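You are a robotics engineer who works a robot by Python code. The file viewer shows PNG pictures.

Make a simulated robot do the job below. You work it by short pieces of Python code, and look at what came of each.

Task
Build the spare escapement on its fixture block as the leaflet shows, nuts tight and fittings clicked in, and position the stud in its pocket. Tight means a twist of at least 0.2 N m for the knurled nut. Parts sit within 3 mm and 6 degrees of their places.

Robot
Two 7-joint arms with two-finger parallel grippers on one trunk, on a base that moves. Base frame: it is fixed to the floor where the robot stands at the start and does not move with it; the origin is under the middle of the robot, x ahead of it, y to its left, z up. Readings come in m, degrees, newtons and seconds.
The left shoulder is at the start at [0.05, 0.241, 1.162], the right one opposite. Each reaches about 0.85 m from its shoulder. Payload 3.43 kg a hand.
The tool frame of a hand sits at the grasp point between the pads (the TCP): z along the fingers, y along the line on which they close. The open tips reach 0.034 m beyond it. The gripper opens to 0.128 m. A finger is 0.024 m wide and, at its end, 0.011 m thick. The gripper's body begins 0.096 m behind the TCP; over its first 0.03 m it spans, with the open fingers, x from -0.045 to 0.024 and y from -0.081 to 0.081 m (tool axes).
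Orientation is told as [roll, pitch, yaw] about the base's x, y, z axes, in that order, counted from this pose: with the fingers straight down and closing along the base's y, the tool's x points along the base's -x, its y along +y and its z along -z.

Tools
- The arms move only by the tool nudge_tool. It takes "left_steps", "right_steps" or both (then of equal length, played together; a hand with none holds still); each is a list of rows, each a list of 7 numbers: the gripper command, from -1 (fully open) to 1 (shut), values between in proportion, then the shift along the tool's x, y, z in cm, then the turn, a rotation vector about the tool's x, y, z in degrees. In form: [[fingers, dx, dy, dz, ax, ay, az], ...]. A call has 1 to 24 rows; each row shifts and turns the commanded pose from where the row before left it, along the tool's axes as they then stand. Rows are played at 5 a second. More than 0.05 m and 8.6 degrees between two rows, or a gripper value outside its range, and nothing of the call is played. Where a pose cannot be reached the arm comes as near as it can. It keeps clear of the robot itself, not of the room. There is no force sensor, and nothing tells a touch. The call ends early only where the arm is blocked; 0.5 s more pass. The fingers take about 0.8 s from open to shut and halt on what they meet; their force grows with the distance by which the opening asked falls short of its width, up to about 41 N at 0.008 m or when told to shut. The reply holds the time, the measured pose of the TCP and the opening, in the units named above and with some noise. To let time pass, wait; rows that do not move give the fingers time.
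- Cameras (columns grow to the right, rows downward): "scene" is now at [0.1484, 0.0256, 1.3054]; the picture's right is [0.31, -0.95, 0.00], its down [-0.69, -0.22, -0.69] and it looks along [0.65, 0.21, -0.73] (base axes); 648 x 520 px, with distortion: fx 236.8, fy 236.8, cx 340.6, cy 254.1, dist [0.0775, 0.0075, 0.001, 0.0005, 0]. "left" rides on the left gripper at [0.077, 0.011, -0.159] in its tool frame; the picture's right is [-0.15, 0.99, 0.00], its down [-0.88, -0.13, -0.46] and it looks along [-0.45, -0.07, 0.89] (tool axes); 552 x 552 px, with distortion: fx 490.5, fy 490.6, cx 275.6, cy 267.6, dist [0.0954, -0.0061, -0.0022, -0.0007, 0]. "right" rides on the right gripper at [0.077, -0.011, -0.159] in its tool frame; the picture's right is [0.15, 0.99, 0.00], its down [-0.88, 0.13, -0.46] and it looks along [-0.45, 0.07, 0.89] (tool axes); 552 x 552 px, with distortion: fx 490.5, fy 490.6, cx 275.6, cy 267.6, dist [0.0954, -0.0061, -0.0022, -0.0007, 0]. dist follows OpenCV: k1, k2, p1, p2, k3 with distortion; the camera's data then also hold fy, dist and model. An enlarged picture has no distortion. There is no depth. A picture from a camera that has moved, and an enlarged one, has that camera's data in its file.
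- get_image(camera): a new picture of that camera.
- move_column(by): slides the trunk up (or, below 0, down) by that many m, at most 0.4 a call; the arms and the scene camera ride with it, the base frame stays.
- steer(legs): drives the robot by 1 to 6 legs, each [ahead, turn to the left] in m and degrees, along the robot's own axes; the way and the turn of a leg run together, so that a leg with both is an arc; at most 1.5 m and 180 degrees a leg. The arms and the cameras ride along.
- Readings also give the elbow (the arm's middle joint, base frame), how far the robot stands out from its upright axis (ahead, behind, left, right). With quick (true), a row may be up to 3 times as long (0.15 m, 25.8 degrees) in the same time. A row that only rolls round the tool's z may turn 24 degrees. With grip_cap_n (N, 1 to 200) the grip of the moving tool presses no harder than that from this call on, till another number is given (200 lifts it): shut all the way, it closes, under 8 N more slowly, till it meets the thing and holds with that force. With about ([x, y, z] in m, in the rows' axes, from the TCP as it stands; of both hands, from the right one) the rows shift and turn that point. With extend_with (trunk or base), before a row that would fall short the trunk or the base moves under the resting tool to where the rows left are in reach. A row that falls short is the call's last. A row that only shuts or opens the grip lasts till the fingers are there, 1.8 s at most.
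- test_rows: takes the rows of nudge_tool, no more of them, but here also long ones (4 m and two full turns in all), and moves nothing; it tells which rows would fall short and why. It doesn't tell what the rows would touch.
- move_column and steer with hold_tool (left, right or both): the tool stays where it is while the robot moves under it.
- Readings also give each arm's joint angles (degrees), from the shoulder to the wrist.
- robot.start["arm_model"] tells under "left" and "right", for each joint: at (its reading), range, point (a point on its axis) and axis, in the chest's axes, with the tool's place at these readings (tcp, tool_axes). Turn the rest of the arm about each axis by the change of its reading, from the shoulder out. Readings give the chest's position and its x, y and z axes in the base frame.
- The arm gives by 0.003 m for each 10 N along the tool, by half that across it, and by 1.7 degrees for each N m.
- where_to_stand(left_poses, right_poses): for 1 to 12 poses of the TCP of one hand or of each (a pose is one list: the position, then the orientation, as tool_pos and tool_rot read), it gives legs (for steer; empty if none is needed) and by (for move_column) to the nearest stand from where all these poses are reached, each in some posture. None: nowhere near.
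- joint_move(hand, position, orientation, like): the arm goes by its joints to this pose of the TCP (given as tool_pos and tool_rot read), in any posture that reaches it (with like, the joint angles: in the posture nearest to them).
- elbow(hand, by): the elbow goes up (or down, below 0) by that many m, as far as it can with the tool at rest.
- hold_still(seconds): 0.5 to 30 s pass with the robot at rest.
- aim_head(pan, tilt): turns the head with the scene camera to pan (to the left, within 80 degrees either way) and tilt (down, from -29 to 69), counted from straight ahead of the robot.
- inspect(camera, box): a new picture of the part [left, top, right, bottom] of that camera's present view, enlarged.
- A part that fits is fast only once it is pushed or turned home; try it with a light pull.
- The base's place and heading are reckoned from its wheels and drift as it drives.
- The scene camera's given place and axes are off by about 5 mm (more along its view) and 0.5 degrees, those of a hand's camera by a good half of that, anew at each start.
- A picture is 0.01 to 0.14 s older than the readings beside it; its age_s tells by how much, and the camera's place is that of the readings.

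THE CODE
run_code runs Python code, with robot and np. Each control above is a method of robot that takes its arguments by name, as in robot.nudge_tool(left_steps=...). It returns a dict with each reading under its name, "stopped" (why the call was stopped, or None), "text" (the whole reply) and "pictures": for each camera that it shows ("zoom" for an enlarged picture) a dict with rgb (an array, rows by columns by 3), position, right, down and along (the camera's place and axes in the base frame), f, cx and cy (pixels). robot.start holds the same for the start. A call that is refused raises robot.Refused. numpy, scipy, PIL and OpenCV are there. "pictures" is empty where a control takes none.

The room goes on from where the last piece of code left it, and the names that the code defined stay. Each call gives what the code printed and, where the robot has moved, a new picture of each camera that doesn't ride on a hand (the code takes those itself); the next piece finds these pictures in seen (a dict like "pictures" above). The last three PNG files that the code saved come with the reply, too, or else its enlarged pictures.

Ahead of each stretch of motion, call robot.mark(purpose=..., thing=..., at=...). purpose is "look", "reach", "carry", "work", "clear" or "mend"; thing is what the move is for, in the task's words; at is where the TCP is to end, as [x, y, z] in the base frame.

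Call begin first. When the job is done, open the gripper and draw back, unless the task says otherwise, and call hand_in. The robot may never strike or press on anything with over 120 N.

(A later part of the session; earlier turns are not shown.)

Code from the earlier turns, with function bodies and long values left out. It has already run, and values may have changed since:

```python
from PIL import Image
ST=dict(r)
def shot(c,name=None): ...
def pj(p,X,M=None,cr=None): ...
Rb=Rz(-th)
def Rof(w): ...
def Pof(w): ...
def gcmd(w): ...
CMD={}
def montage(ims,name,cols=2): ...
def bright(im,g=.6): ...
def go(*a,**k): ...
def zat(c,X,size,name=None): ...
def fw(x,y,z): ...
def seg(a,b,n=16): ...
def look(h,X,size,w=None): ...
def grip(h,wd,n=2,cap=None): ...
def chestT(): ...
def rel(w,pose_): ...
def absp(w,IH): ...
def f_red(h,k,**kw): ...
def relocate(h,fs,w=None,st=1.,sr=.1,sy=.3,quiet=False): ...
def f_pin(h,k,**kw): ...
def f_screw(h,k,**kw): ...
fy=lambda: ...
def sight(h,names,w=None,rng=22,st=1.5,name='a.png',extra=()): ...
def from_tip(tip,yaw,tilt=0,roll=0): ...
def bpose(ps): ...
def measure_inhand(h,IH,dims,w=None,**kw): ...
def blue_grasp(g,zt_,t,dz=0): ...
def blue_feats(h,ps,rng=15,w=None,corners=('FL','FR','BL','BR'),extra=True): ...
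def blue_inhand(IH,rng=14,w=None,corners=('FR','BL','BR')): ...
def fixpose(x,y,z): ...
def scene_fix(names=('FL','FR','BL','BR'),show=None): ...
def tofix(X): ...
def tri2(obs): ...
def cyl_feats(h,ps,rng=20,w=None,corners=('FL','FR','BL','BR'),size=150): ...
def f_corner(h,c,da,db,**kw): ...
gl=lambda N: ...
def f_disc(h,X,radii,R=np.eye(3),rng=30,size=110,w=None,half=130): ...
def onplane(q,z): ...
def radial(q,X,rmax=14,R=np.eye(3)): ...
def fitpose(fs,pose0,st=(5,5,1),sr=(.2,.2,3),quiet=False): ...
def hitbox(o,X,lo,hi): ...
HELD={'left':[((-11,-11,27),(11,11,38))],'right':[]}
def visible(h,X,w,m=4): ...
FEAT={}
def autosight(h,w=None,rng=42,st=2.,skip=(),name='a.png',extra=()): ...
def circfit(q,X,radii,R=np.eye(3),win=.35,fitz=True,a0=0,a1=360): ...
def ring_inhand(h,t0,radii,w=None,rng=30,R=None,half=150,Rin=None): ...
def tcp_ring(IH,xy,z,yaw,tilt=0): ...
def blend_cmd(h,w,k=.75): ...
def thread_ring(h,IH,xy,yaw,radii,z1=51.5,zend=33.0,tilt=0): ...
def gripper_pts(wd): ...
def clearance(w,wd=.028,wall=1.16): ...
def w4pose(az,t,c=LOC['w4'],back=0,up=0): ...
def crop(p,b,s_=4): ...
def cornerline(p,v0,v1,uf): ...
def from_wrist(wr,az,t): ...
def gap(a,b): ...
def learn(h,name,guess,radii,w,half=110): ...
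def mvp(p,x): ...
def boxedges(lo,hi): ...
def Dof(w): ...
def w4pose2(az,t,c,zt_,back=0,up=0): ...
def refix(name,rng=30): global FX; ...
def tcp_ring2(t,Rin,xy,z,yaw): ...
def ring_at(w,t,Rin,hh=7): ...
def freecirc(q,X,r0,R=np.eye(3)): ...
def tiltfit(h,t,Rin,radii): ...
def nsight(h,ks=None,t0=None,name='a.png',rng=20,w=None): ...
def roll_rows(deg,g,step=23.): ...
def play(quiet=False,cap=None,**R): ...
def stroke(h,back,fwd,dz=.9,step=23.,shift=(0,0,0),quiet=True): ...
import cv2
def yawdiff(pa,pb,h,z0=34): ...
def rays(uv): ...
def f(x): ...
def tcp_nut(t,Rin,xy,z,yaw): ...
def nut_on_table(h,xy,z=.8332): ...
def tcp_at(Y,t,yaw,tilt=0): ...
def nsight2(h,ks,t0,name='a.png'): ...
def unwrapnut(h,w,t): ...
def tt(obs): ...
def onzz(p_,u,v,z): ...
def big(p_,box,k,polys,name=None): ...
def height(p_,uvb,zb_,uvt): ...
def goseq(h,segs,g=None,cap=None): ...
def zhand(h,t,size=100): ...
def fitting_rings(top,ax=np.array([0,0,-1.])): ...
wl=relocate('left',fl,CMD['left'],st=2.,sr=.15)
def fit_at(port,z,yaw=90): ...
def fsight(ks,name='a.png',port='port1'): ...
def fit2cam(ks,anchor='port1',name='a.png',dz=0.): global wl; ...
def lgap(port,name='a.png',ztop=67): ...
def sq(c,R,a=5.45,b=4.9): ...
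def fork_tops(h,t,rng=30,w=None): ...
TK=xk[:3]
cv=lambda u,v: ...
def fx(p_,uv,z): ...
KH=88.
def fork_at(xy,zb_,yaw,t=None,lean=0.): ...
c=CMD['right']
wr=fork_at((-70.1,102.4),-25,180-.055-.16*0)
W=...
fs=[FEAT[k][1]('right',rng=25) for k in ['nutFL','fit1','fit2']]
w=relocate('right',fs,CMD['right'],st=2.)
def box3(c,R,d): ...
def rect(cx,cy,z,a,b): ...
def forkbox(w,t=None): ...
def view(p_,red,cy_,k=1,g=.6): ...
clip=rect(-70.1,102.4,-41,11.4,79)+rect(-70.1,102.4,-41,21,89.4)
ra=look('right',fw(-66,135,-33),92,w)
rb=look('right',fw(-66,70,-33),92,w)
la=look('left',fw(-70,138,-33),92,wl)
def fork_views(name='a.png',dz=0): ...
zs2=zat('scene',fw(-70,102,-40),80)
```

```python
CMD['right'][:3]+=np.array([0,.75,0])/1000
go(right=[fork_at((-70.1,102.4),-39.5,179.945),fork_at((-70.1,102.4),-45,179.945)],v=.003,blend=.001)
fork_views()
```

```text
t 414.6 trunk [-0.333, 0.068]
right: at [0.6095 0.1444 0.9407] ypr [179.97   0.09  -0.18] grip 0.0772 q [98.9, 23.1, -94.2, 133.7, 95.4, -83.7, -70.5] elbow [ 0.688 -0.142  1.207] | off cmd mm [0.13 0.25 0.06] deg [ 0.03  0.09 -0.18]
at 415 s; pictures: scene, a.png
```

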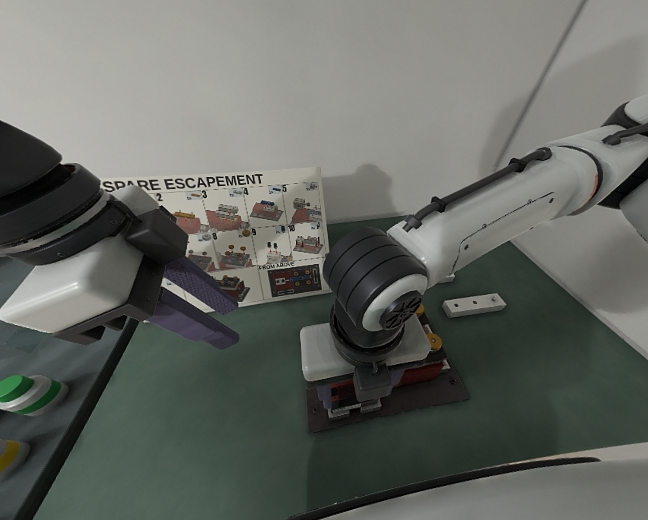

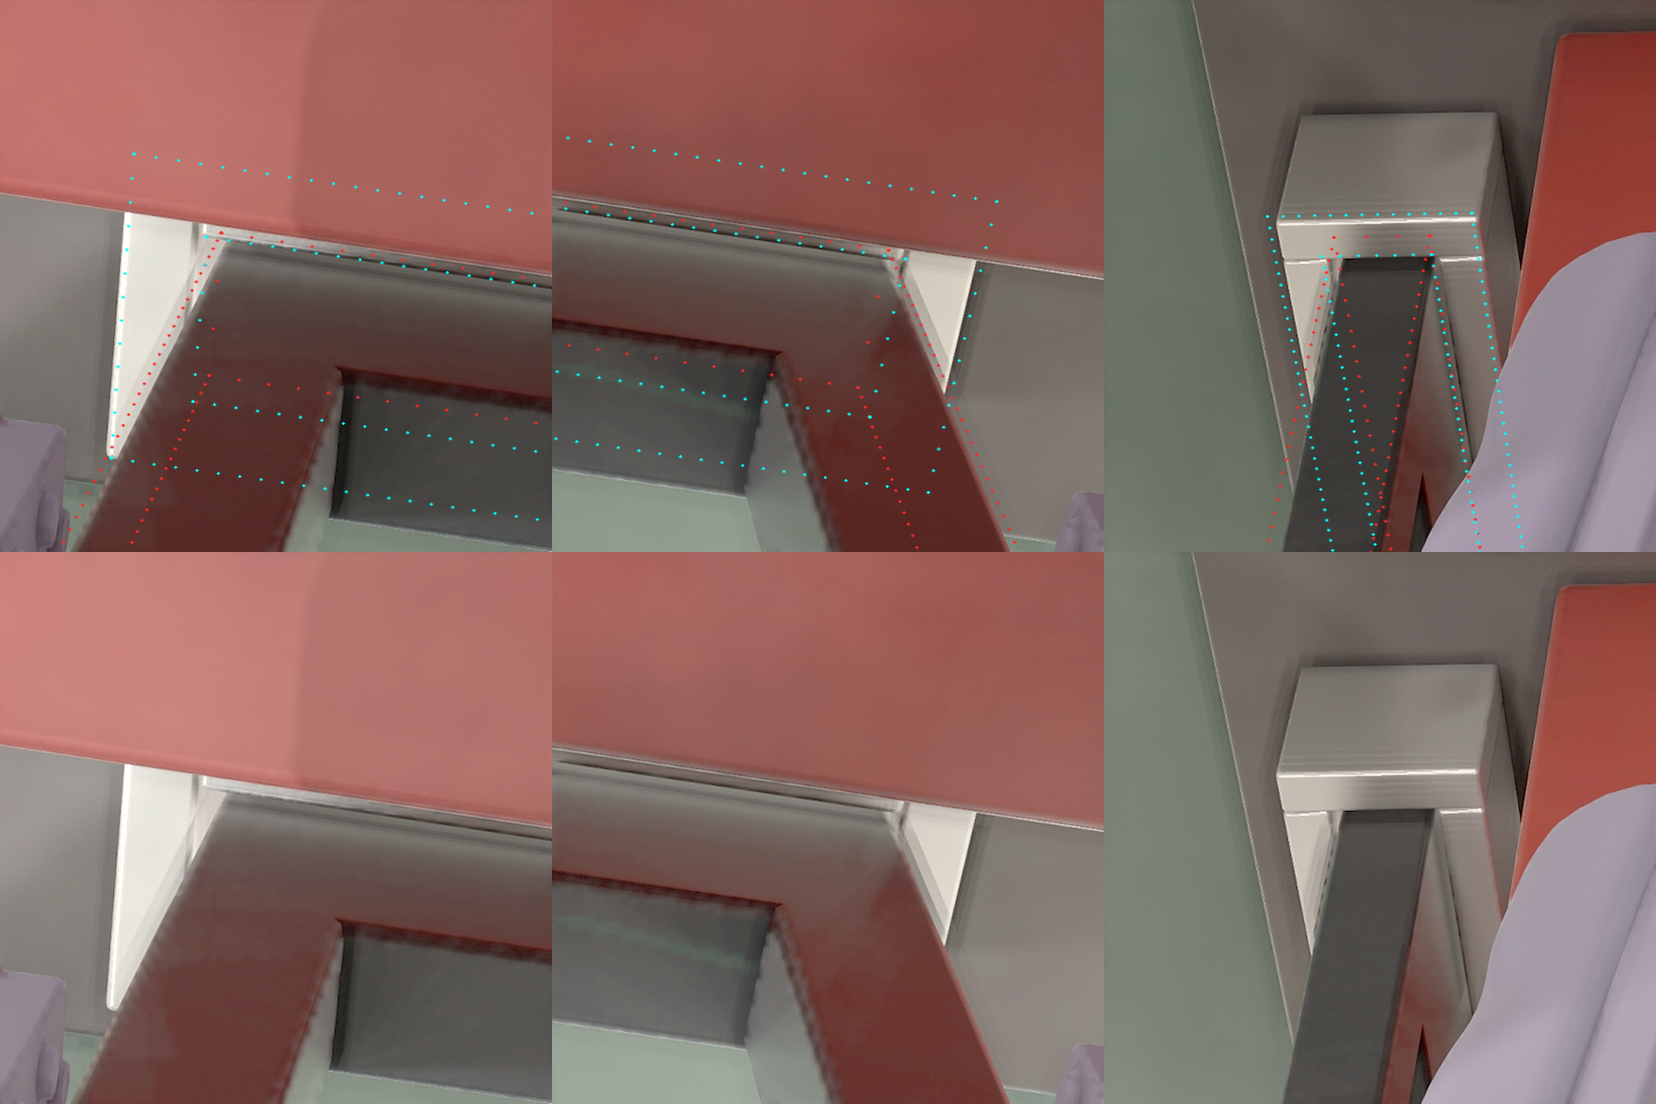

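```python
def ksight(dz=0,ks=('nutFL','fit2'),name=None):
    w0=CMD['right']+[0,0,dz/1000,0,0,0];fs=[FEAT[k][1]('right',rng=25,w=w0) for k in ks];w=relocate('right',fs,w0,st=3.)
    x,qs=fork_tops('right',TK,rng=15);print('fork top',tofix(Pof(w)+Rof(w)@x[:3]/1000))
    if name: montage([q['th'] for q in fs+qs],name,6)
    return w
go(right=[fork_at((-70.1,102.4),-62,179.945)],v=.005)
w=ksight(1,name='b.png')
robot.mark(purpose='work',thing='fork sensor',at=list(Pof(fork_at((-70.1,102.4),-61,179.945))))
go(right=[fork_at((-70.1,102.4),-67.5,179.945)],v=.004)
w=ksight(6,name='c.png')
zs2=zat('scene',fw(-70,102,-40),80);Image.fromarray(view(zs2,[],[],2)).save('a.png')
```

```text
t 415.8 trunk [-0.333, 0.068]
right: at [0.6083 0.1441 0.9257] ypr [180.01   0.1   -0.14] grip 0.0772 q [97.2, 22.9, -96.2, 133.7, 92.4, -82.8, -70.2] elbow [ 0.691 -0.141  1.198] | off cmd mm [-1.06  0.    2.08] deg [ 0.06  0.1  -0.14]
relocate [ 0.3  -0.72 -1.13 -0.02  0.   -0.  ] res px [-0. -0.  0.  0.]
fork top centre in hand [0.9  0.3  9.39 0.14]
fork top [-69.68 101.65  26.06]
t 416.4 trunk [-0.333, 0.068]
right: at [0.6082 0.1442 0.9257] ypr [180.01   0.01  -0.12] grip 0.0772 q [97.1, 22.9, -96.3, 133.7, 92.2, -82.9, -70.2] elbow [ 0.691 -0.141  1.198] | off cmd mm [-1.19  0.06  7.56] deg [ 0.06  0.01 -0.12]
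relocate [ 0.07 -0.7  -0.66 -0.01  0.   -0.  ] res px [-0. -0.  0.  0.]
fork top centre in hand [0.94 0.31 9.32 0.12]
fork top [-69.87 101.66  26.1 ]
at 416 s; pictures: scene, b.png, c.png, a.png
```

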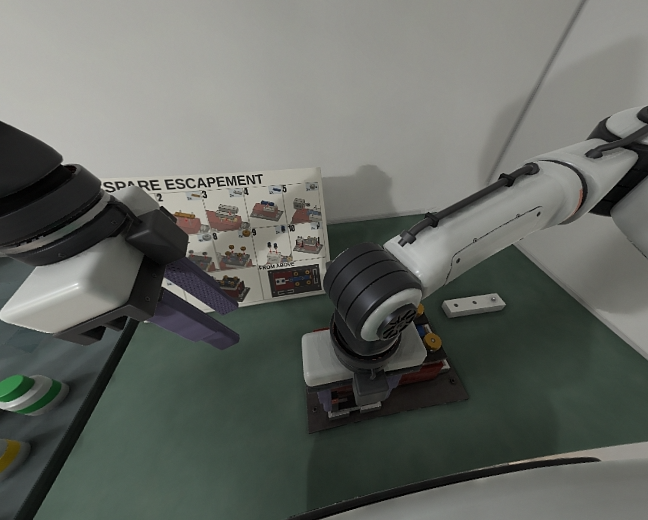

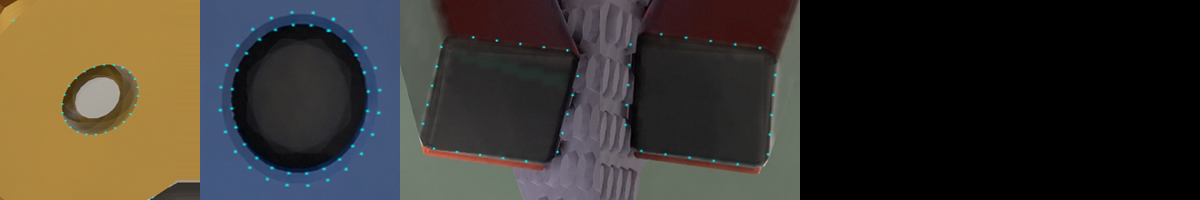

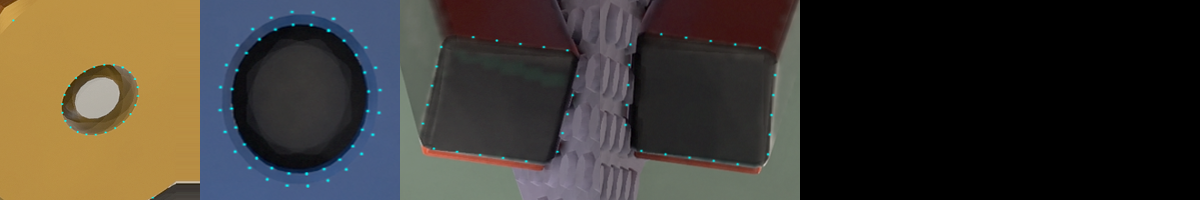

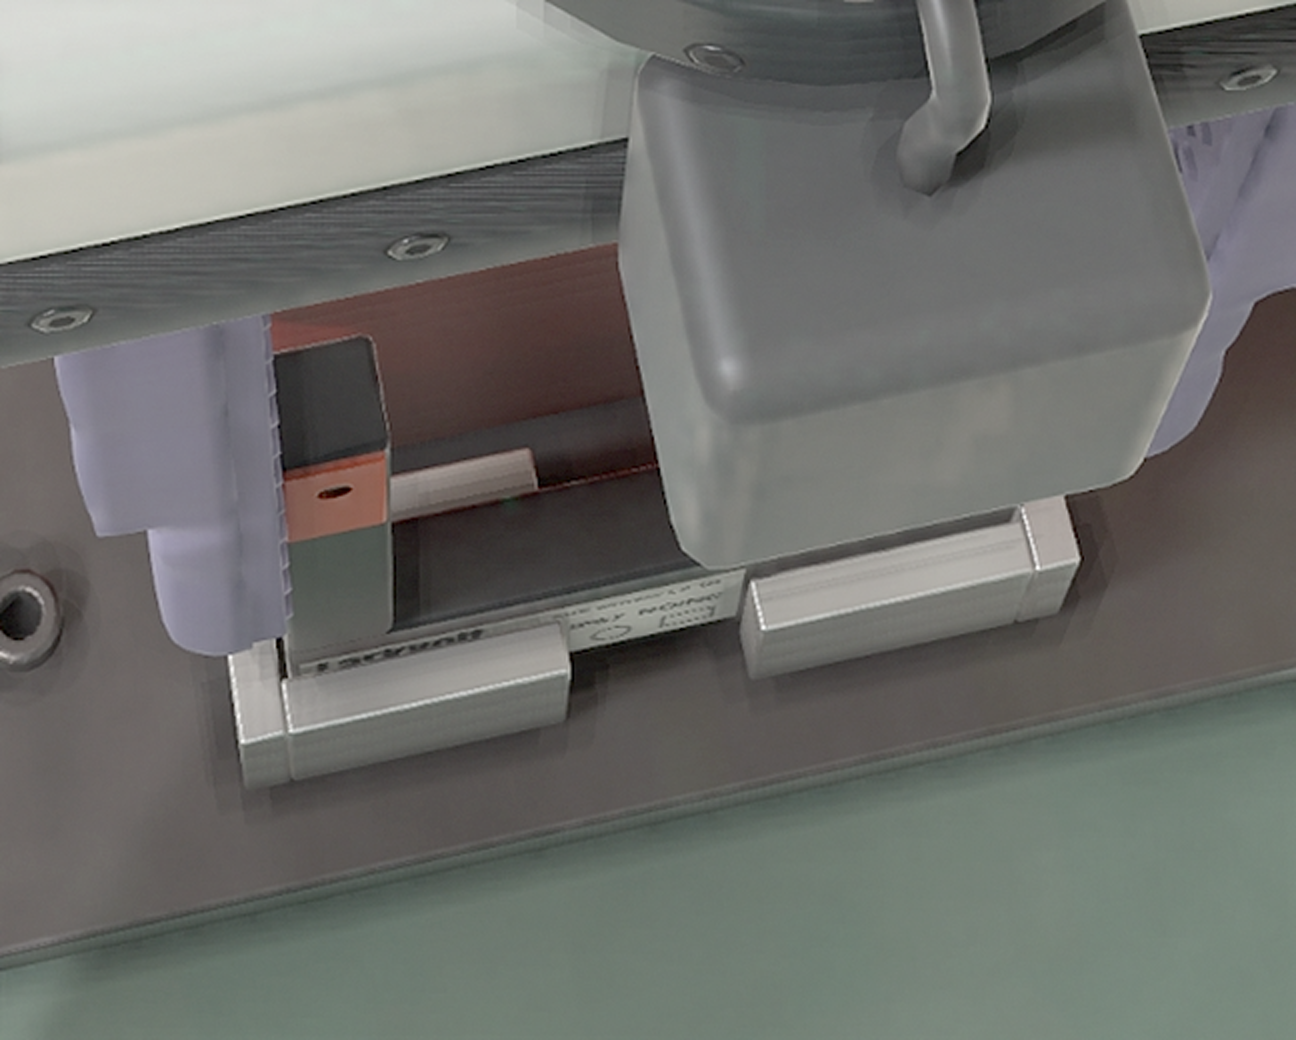

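```python
robot.mark(purpose='clear',thing='fork sensor',at=list(Pof(CMD['right'])+[0,0,.09]))
play(right=[[1,0,0,-.3,0,0,0],[1,0,0,-.25,0,0,0],[gcmd(.092),0,0,0,0,0,0]],quiet=True);print(ST['right_grip_width']);HELD['right']=[]
c=CMD['right'];K2=np.array([.921,-.126,.9114]);wr=tcp_at(K2+[0,0,.036],(0,.35,10),179.9)
robot.mark(purpose='reach',thing='fork sensor',at=list(Pof(wr)))
r=goseq('right',[([np.r_[c[:2],.965,180,0,0]],dict(v=.015)),([np.r_[c[:2]+[.005,-.005],1.022,180,0,0],np.r_[.85,-.07,1.015,180,0,0],wr],dict(blend=.025))],g=gcmd(.094))
x,qs=fork_tops('right',(0,.35,46),rng=45)
zs2=zat('scene',fw(-70,102,-15),120)
zr=zat('scene',fw(0,-75,-40),108)
montage([bright(zs2['rgb'],.7),bright(zr['rgb'],.7),np.concatenate([q['th'] for q in qs])],'a.png',3);shot('right','b.png');
```

```text
0.0919
t 420.8 15 rows
right: at [ 0.9206 -0.1232  0.9584] ypr [180.13   0.2   -0.05] grip 0.0936 q [94.6, 42.2, -91.5, 67.9, 92.6, -92.8, -155.0] elbow [ 0.644 -0.237  1.181] | off cmd mm [-0.37  2.42  0.96] deg [ 0.23  0.2  -0.05]
fork top centre in hand [-1.19  1.67 45.24  0.33]
at 421 s; pictures: scene, a.png, b.png
```

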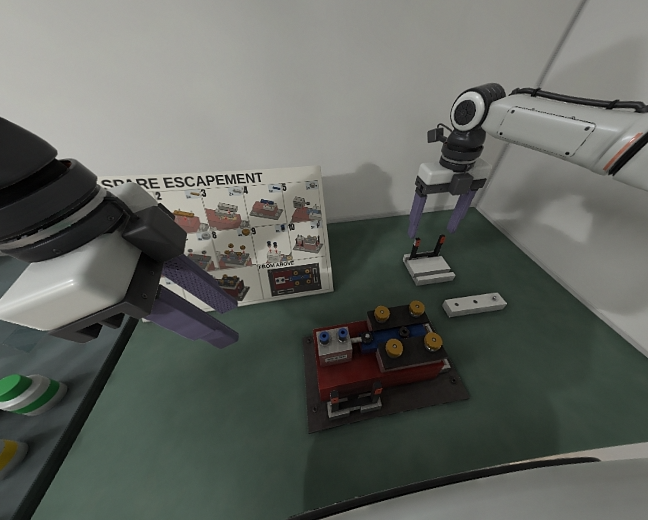

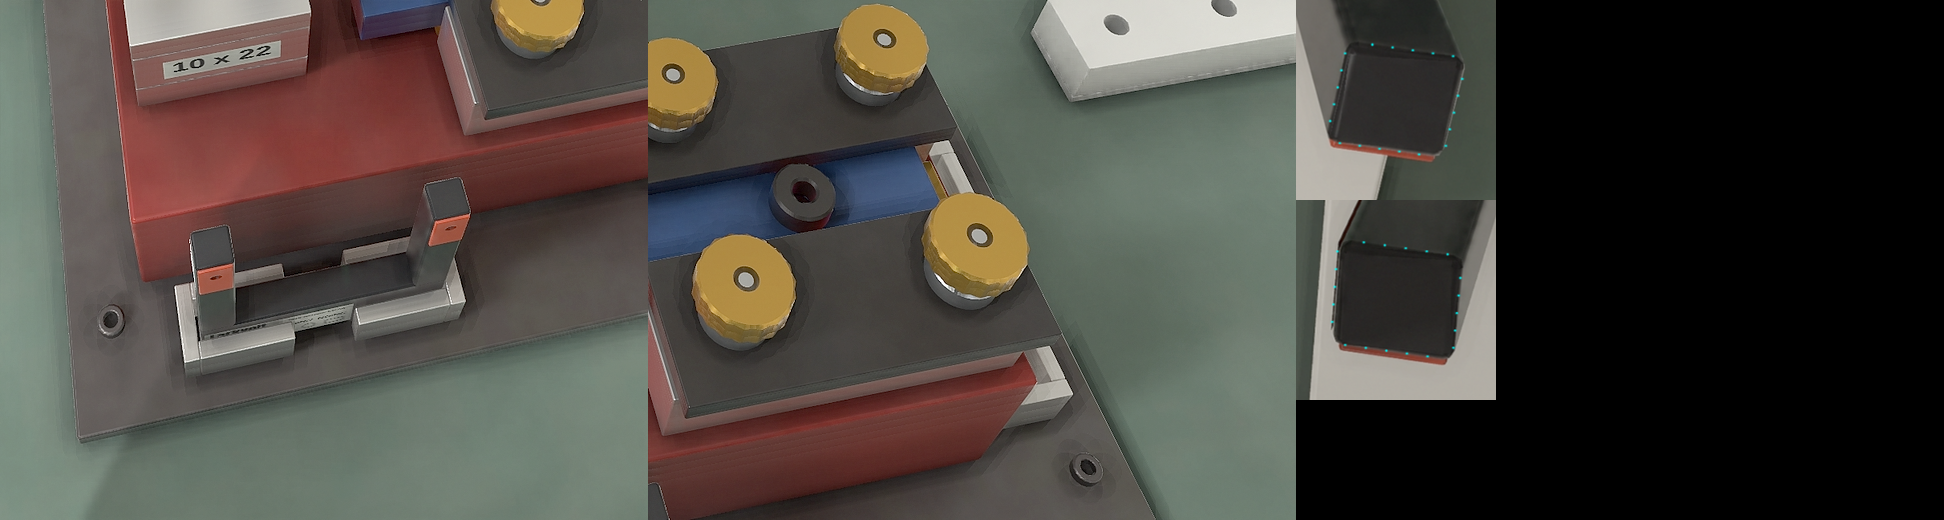

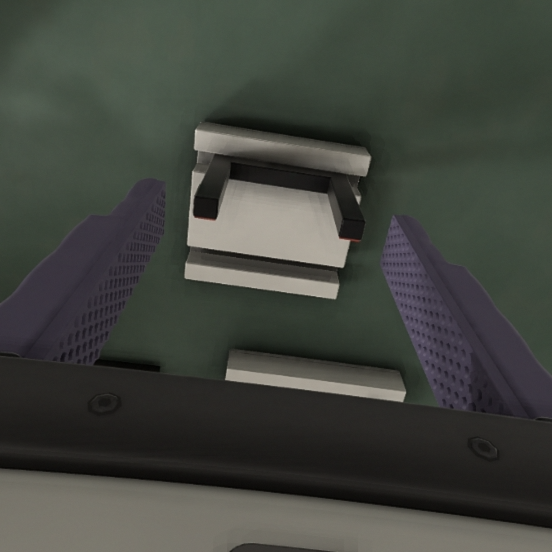

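```python
Xk=Rb@(Pof(CMD['right'])+Rof(CMD['right'])@x[:3]/1000);print(Xk)
print('clip corner',fx(zr,(423,393),-41),fx(zr,(412,374),-41),'screw',fx(zr,(1087-648,467),-58.56))
wr=tcp_at(np.r_[Xk[:2],.9116],(0,.35,10),179.8)
go(right=[np.r_[wr[:2],.945,179.8,0,0],wr],v=.012,blend=.005)
x,qs=fork_tops('right',(0,.35,10))
if np.abs(x[:3]-[0,.35,10]).max()<2:
    grip('right',None,n=1);xk,qs=fork_tops('right',x[:3]);TK=xk[:3];HELD['right']=[((-6,-40,8),(7,40,100))]
    c=CMD['right'];wr=fork_at((0,-75.9),-22,89.945);print(wr)
    W=[np.r_[c[:2],.975,180,0,0],np.r_[.76,-.12,1.0,110,0,0],np.r_[wr[0],wr[1]-.012,.995,90,0,0],wr]
    go(right=W,dry=True,blend=.02)
montage([q['th'] for q in qs],'a.png',2)
```

```text
[ 0.9198 -0.1273  0.9122]
clip corner [-44.29 -85.57 -41.  ] [-38.3  -85.04 -41.  ] screw [-60.84 -88.06 -58.56]
t 421.7 trunk [-0.333, 0.068]
right: at [ 0.9212 -0.1259  0.9217] ypr [179.96  -0.02   0.02] grip 0.0936 q [90.7, 42.9, -91.7, 68.7, 90.9, -89.0, -154.7] elbow [ 0.64  -0.238  1.162] | off cmd mm [1.42 1.05 0.07] deg [ 0.16 -0.02  0.02]
fork top centre in hand [-0.57 -0.15  9.6   0.14]
right opening 0.0772 t 422.8
fork top centre in hand [-0.79  0.27  9.6  -0.42]
[ 0.6804 -0.0353  0.9636 89.945   0.      0.    ]
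14 rows every row is in reach
at 423 s; pictures: scene, a.png
```

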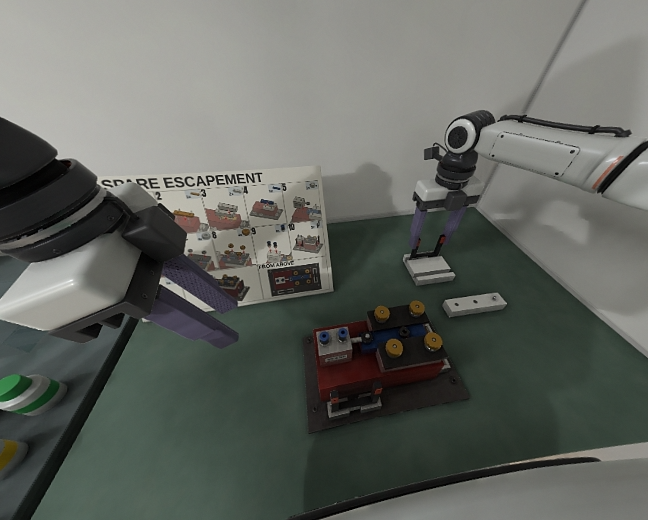

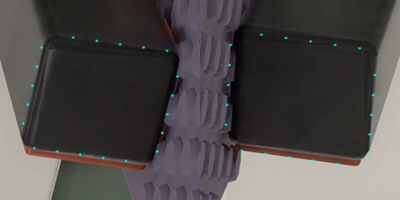

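```python
TK=np.array([-.55,.27,9.6])
wr=fork_at((0,-74.6),-23,89.945)
W=[np.r_[c[:2],.975,180,0,0],np.r_[.76,-.12,1.0,110,0,0],np.r_[wr[0],wr[1]-.012,.995,90,0,0]]
robot.mark(purpose='carry',thing='fork sensor',at=list(Pof(wr)))
r=goseq('right',[([np.r_[c[:2],c[2]+.026,c[3],0,0]],dict(v=.009)),(W,dict(blend=.02)),([wr],dict(v=.014))])
shot('right','b.png')
fs=[FEAT[k][1]('right',rng=30) for k in ['screwFR','screwBR','nutFR','nutBR'] if visible('right',FEAT[k][0](),CMD['right'],m=1)];print(len(fs))
w=relocate('right',fs,CMD['right'],st=2.)
xk,qs=fork_tops('right',TK,rng=12)
CC=(0,-74.6);clip=rect(*CC,-41,79,11.4)+rect(*CC,-41,89.4,21)
ra=look('right',fw(33,-79,-33),92,w);rb=look('right',fw(-33,-79,-33),92,w)
montage([view(x_,forkbox(w),clip) for x_ in (ra,rb)]+[np.concatenate([q['th'] for q in qs])]+[bright(x_['rgb'],.5) for x_ in (ra,rb)]+[np.concatenate([q['th'] for q in fs[:2]])],'a.png',3)
```

```text
t 426.8 18 rows
right: at [ 0.6819 -0.0354  0.9604] ypr [90.17 -0.    0.09] grip 0.0772 q [99.6, 63.2, -92.7, 132.6, 97.2, -91.4, -21.3] elbow [ 0.553 -0.306  1.188] | off cmd mm [ 1.52 -1.63 -2.23] deg [ 0.23 -0.    0.09]
4
relocate [ 1.65 -1.34 -3.22  0.29  0.07  0.05] res px [ 0.2 -0.1  0.2  1.1  0.6 -0.2 -1.3 -0.4]
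fork top centre in hand [-0.38  0.34  9.26  0.15]
at 427 s; pictures: scene, b.png, a.png
```

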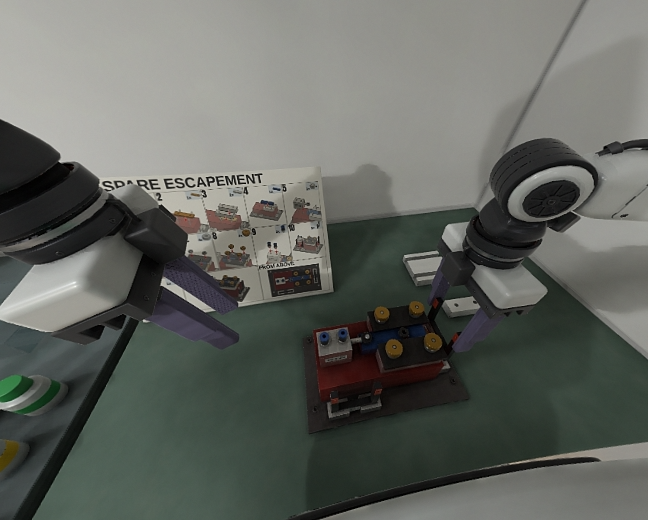

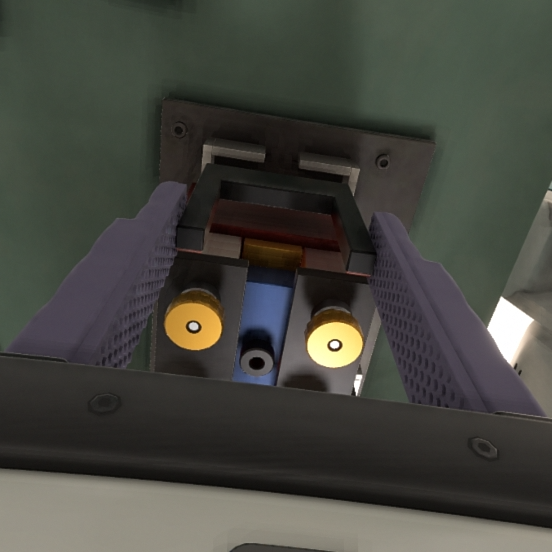

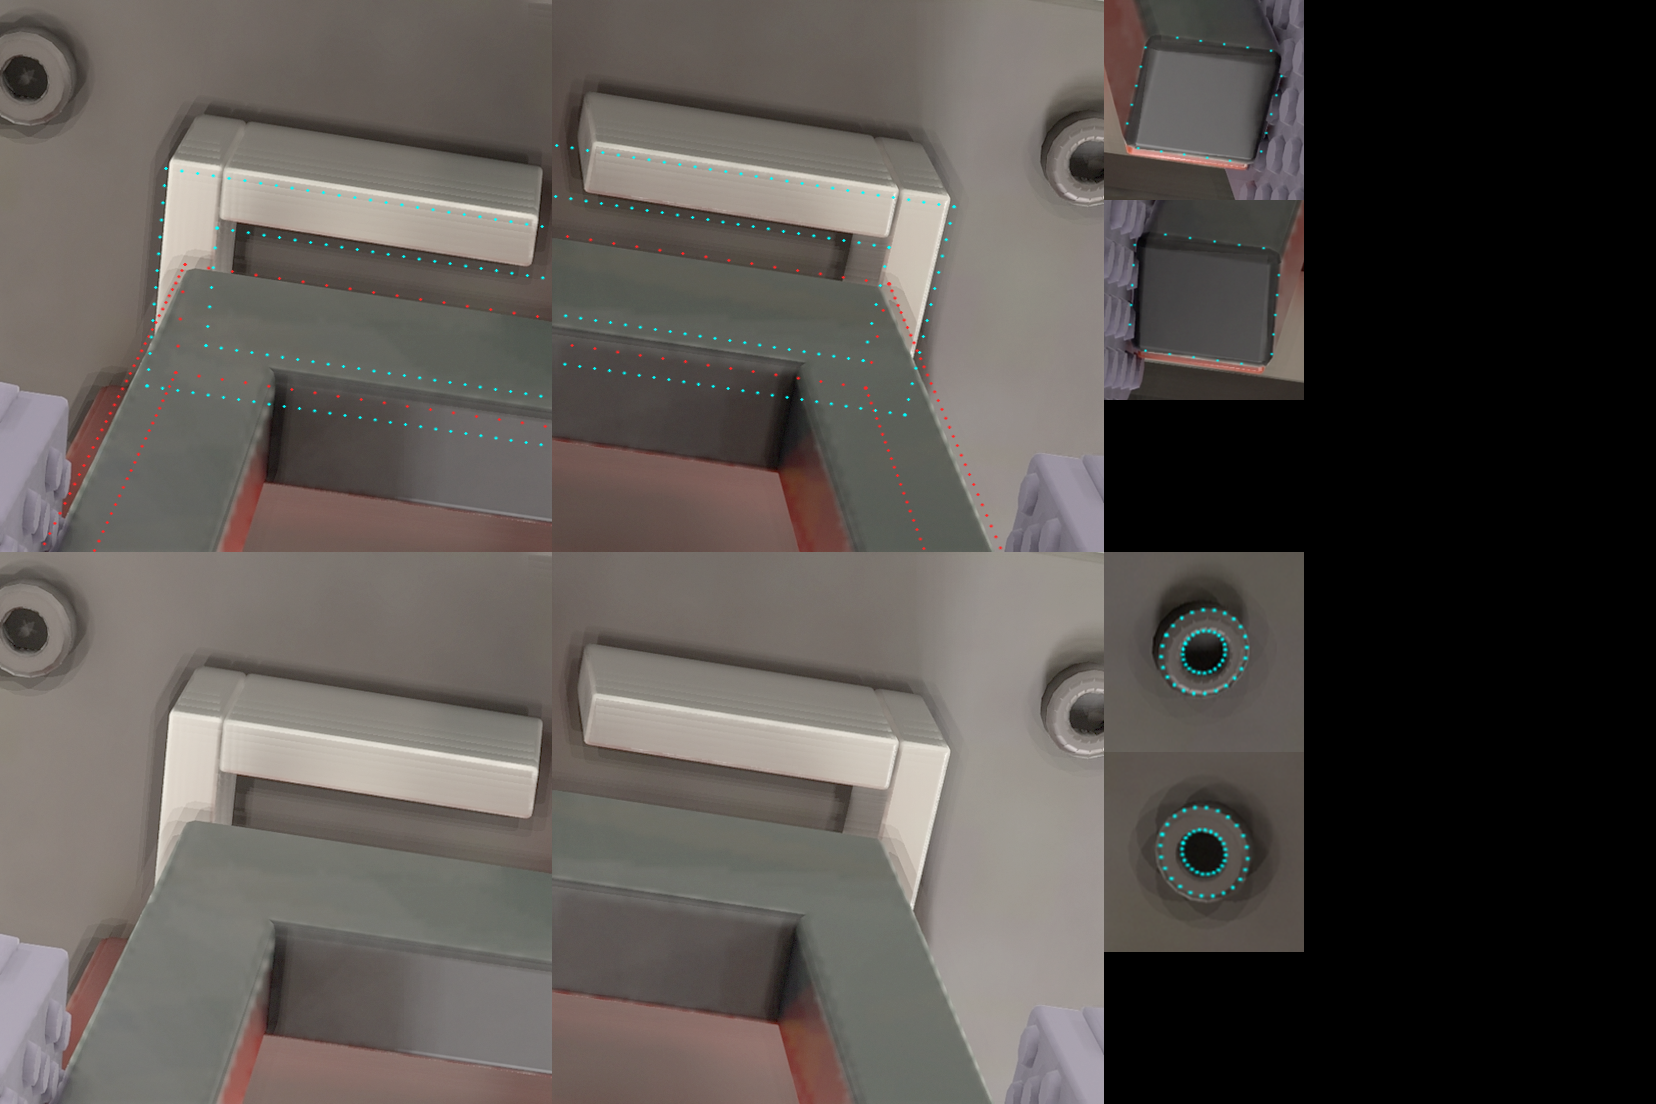

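```python
blend_cmd('right',w,.75);CMD['right'][4:]=CMD['right'][4:]*.5
CC=(-.2,-75.45);clip=rect(*CC,-41,79,11.4)+rect(*CC,-41,89.4,21)
go(right=[fork_at(CC,-38.3,89.945)],v=.005)
def fork_views2(name='a.png'):
    fs=[FEAT[k][1]('right',rng=30) for k in ['screwFR','screwBR','nutFR','nutBR']];w=relocate('right',fs,CMD['right'],st=2.)
    print('fork bottom',tofix(Pof(w)+Rof(w)@(TK+[0,0,KH])/1000))
    ra=look('right',fw(34,-79,-40),70,w);rb=look('right',fw(-34,-79,-40),70,w)
    sc=zat('scene',fw(-35,-76,-35),60);sc=cv2.resize(bright(sc['rgb'],.55),(552,443))
    montage([view(x_,forkbox(w),clip) for x_ in (ra,rb)]+[sc]+[bright(x_['rgb'],.5) for x_ in (ra,rb)],name,3);return w
w=fork_views2()
```

```text
t 427.7 trunk [-0.333, 0.068]
right: at [ 0.6796 -0.0343  0.9498] ypr [89.75  0.01  0.07] grip 0.0772 q [98.1, 63.1, -93.5, 133.0, 95.3, -90.3, -20.5] elbow [ 0.557 -0.308  1.181] | off cmd mm [-0.52  0.3   2.48] deg [-0.19  0.01  0.07]
relocate [ 1.1   0.46  0.86 -0.15  0.04  0.13] res px [-0.1 -0.2  0.8  0.5  0.5  0.3 -2.2 -0.6]
fork bottom [  0.68 -74.92 -37.43]
at 428 s; pictures: scene, a.png
```

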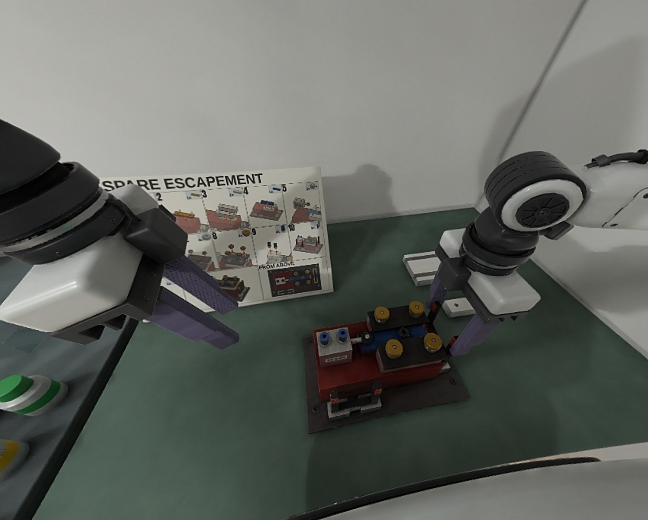

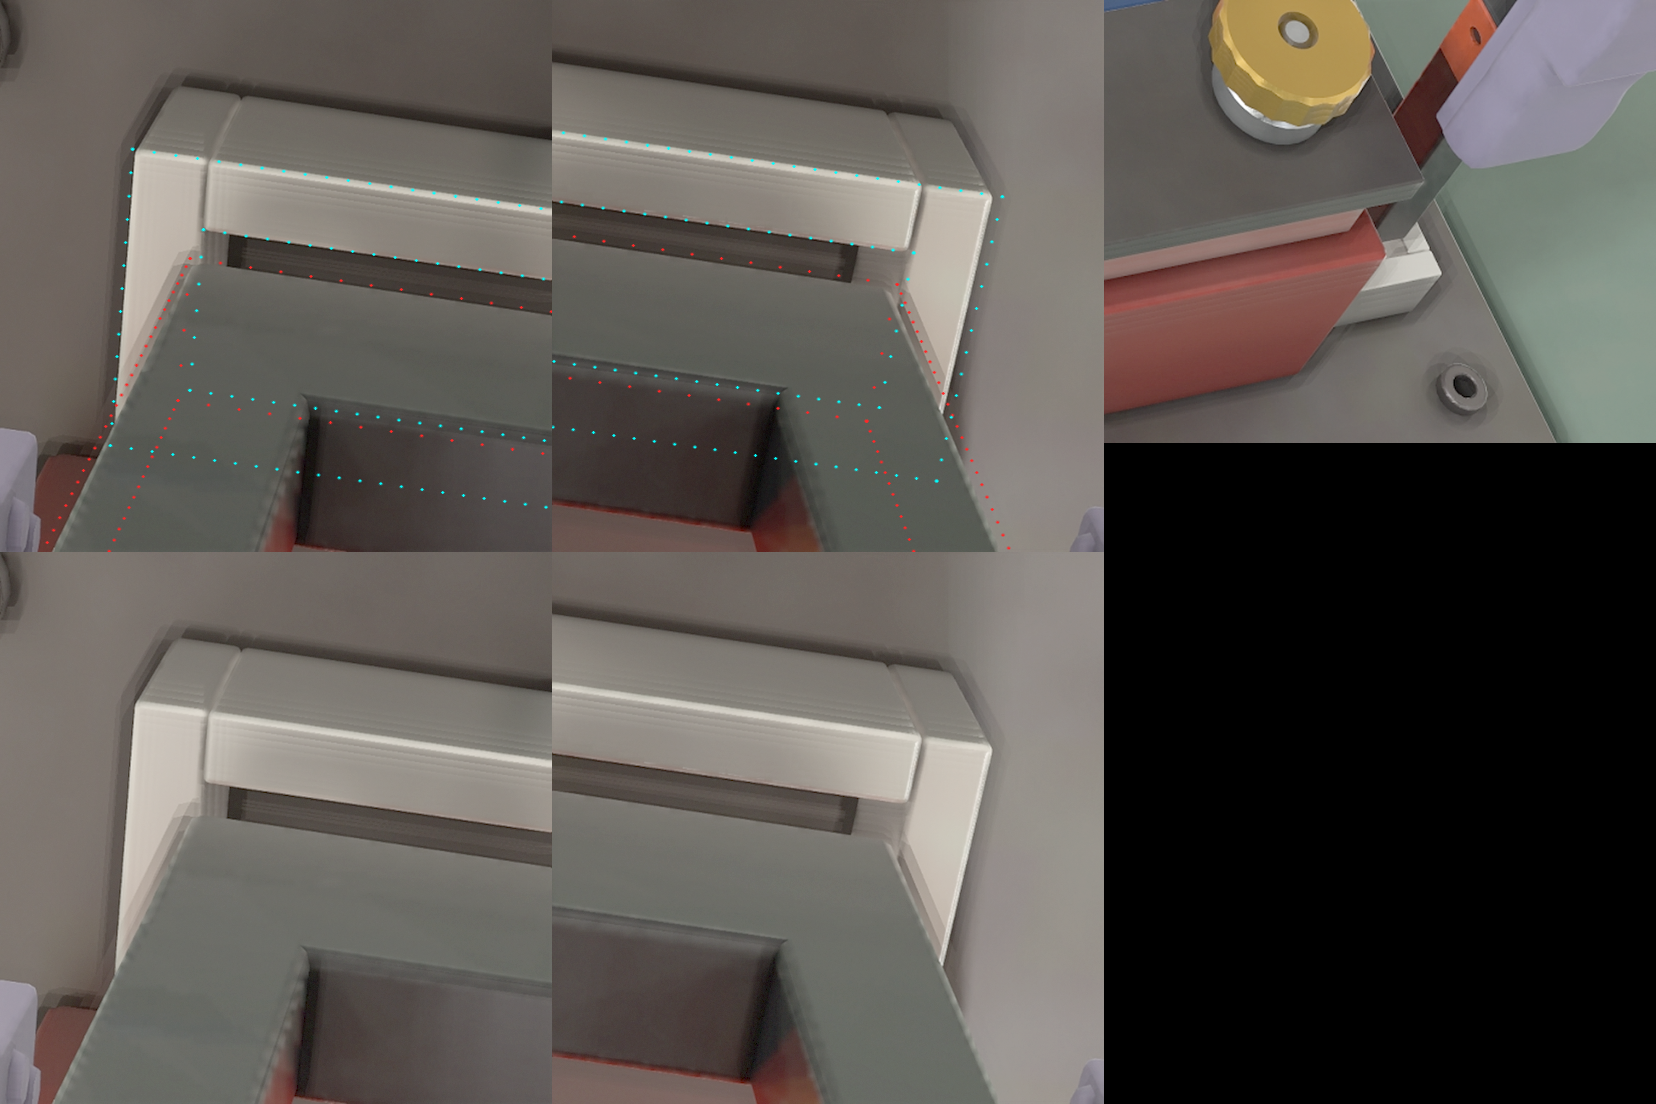

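```python
CMD['right'][:3]+=np.array([1.0,.62,.5])/1000
go(right=[fork_at(CC,-39,89.945),fork_at(CC,-44.5,89.945)],v=.003,blend=.001)
w=fork_views2()
```

```text
t 428.7 trunk [-0.333, 0.068]
right: at [ 0.6799 -0.0343  0.942 ] ypr [89.61  0.01  0.02] grip 0.0772 q [97.2, 63.3, -94.1, 133.2, 94.0, -89.6, -20.4] elbow [ 0.556 -0.307  1.179] | off cmd mm [-0.28  0.34  0.87] deg [-0.34  0.01  0.02]
relocate [ 0.5   0.34  0.15 -0.19  0.06  0.11] res px [-0.1 -0.   0.6  0.5  0.6  0.2 -2.4 -0.6]
fork bottom [  0.12 -75.01 -44.35]
at 429 s; pictures: scene, a.png
```

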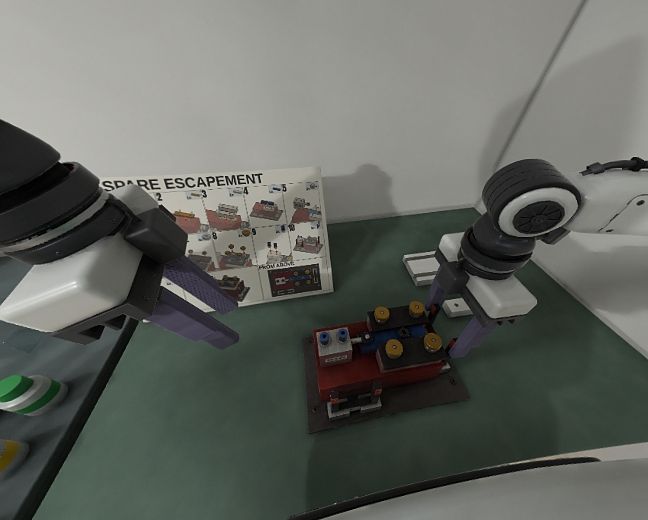

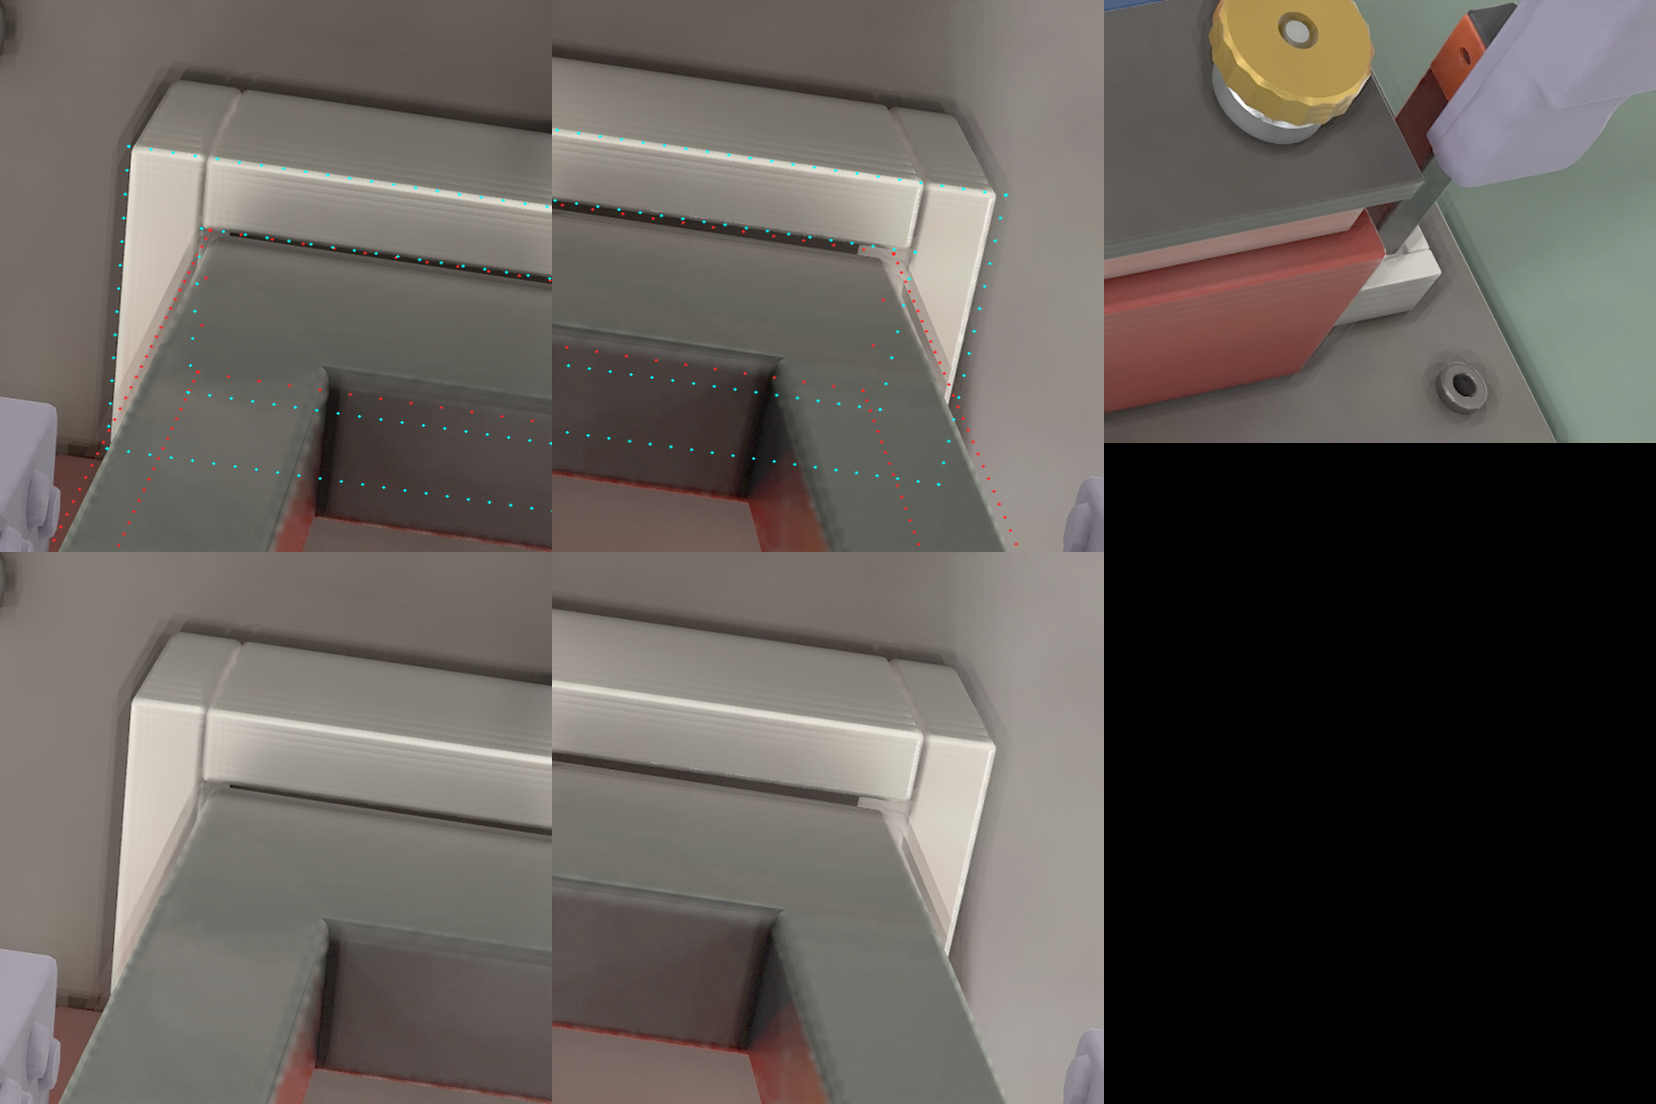

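```python
CMD['right'][:3]+=np.array([.2,.25,0])/1000
robot.mark(purpose='work',thing='fork sensor',at=list(Pof(fork_at(CC,-61,89.945))))
go(right=[fork_at(CC,-66.5,89.945)],v=.005)
w=ksight(5.5,ks=('screwFR','screwBR','nutFR','nutBR'),name='a.png')
print(tofix(Pof(w)+Rof(w)@(TK+[0,0,KH])/1000))
zl=zat('scene',Rb.T@np.array([.76,-.2215,.846]),108,'b.png')
```

```text
t 430.1 trunk [-0.333, 0.068]
right: at [ 0.6784 -0.0333  0.9252] ypr [89.69  0.04 -0.02] grip 0.0772 q [94.7, 63.4, -95.4, 133.4, 90.7, -87.7, -20.3] elbow [ 0.554 -0.307  1.176] | off cmd mm [-1.7   1.32  6.  ] deg [-0.25  0.04 -0.02]
relocate [-0.26  0.37 -0.6  -0.17  0.06  0.07] res px [-0.3  0.   0.7  0.4  0.7  0.1 -1.4 -0.4]
fork top centre in hand [-0.7   0.25  9.95  0.15]
fork top [ -0.45 -74.92  26.05]
[ -0.58 -74.97 -61.6 ]
at 430 s; pictures: scene, a.png, b.png
```

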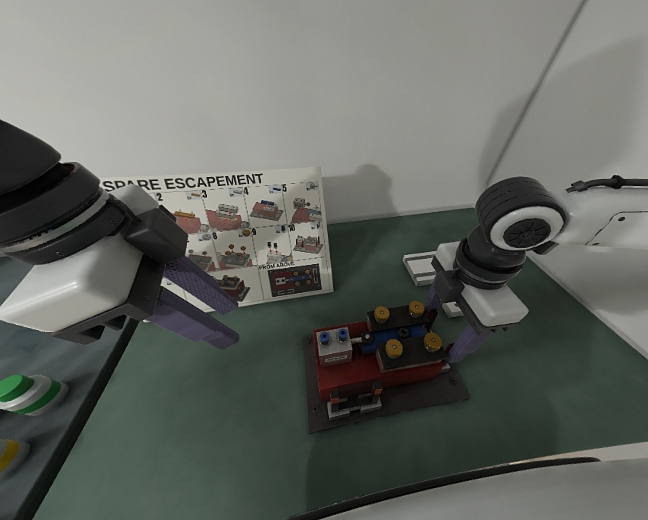

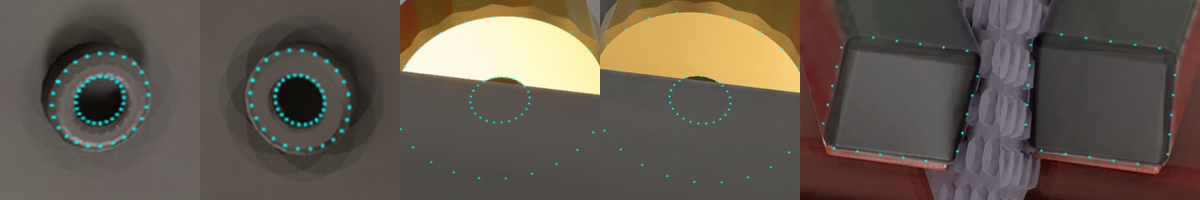

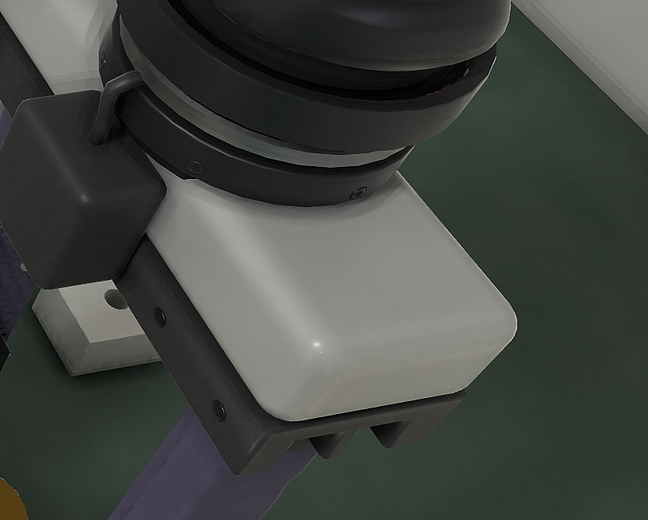

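```python
ims=[np.array(Image.open(f'pics/{k}_zoom.png').convert('RGB')) for k in ['002','003','004','008','009','010','011','012','013']]
montage(ims,'a.png',3)
```

```text
at 430 s; pictures: a.png
```

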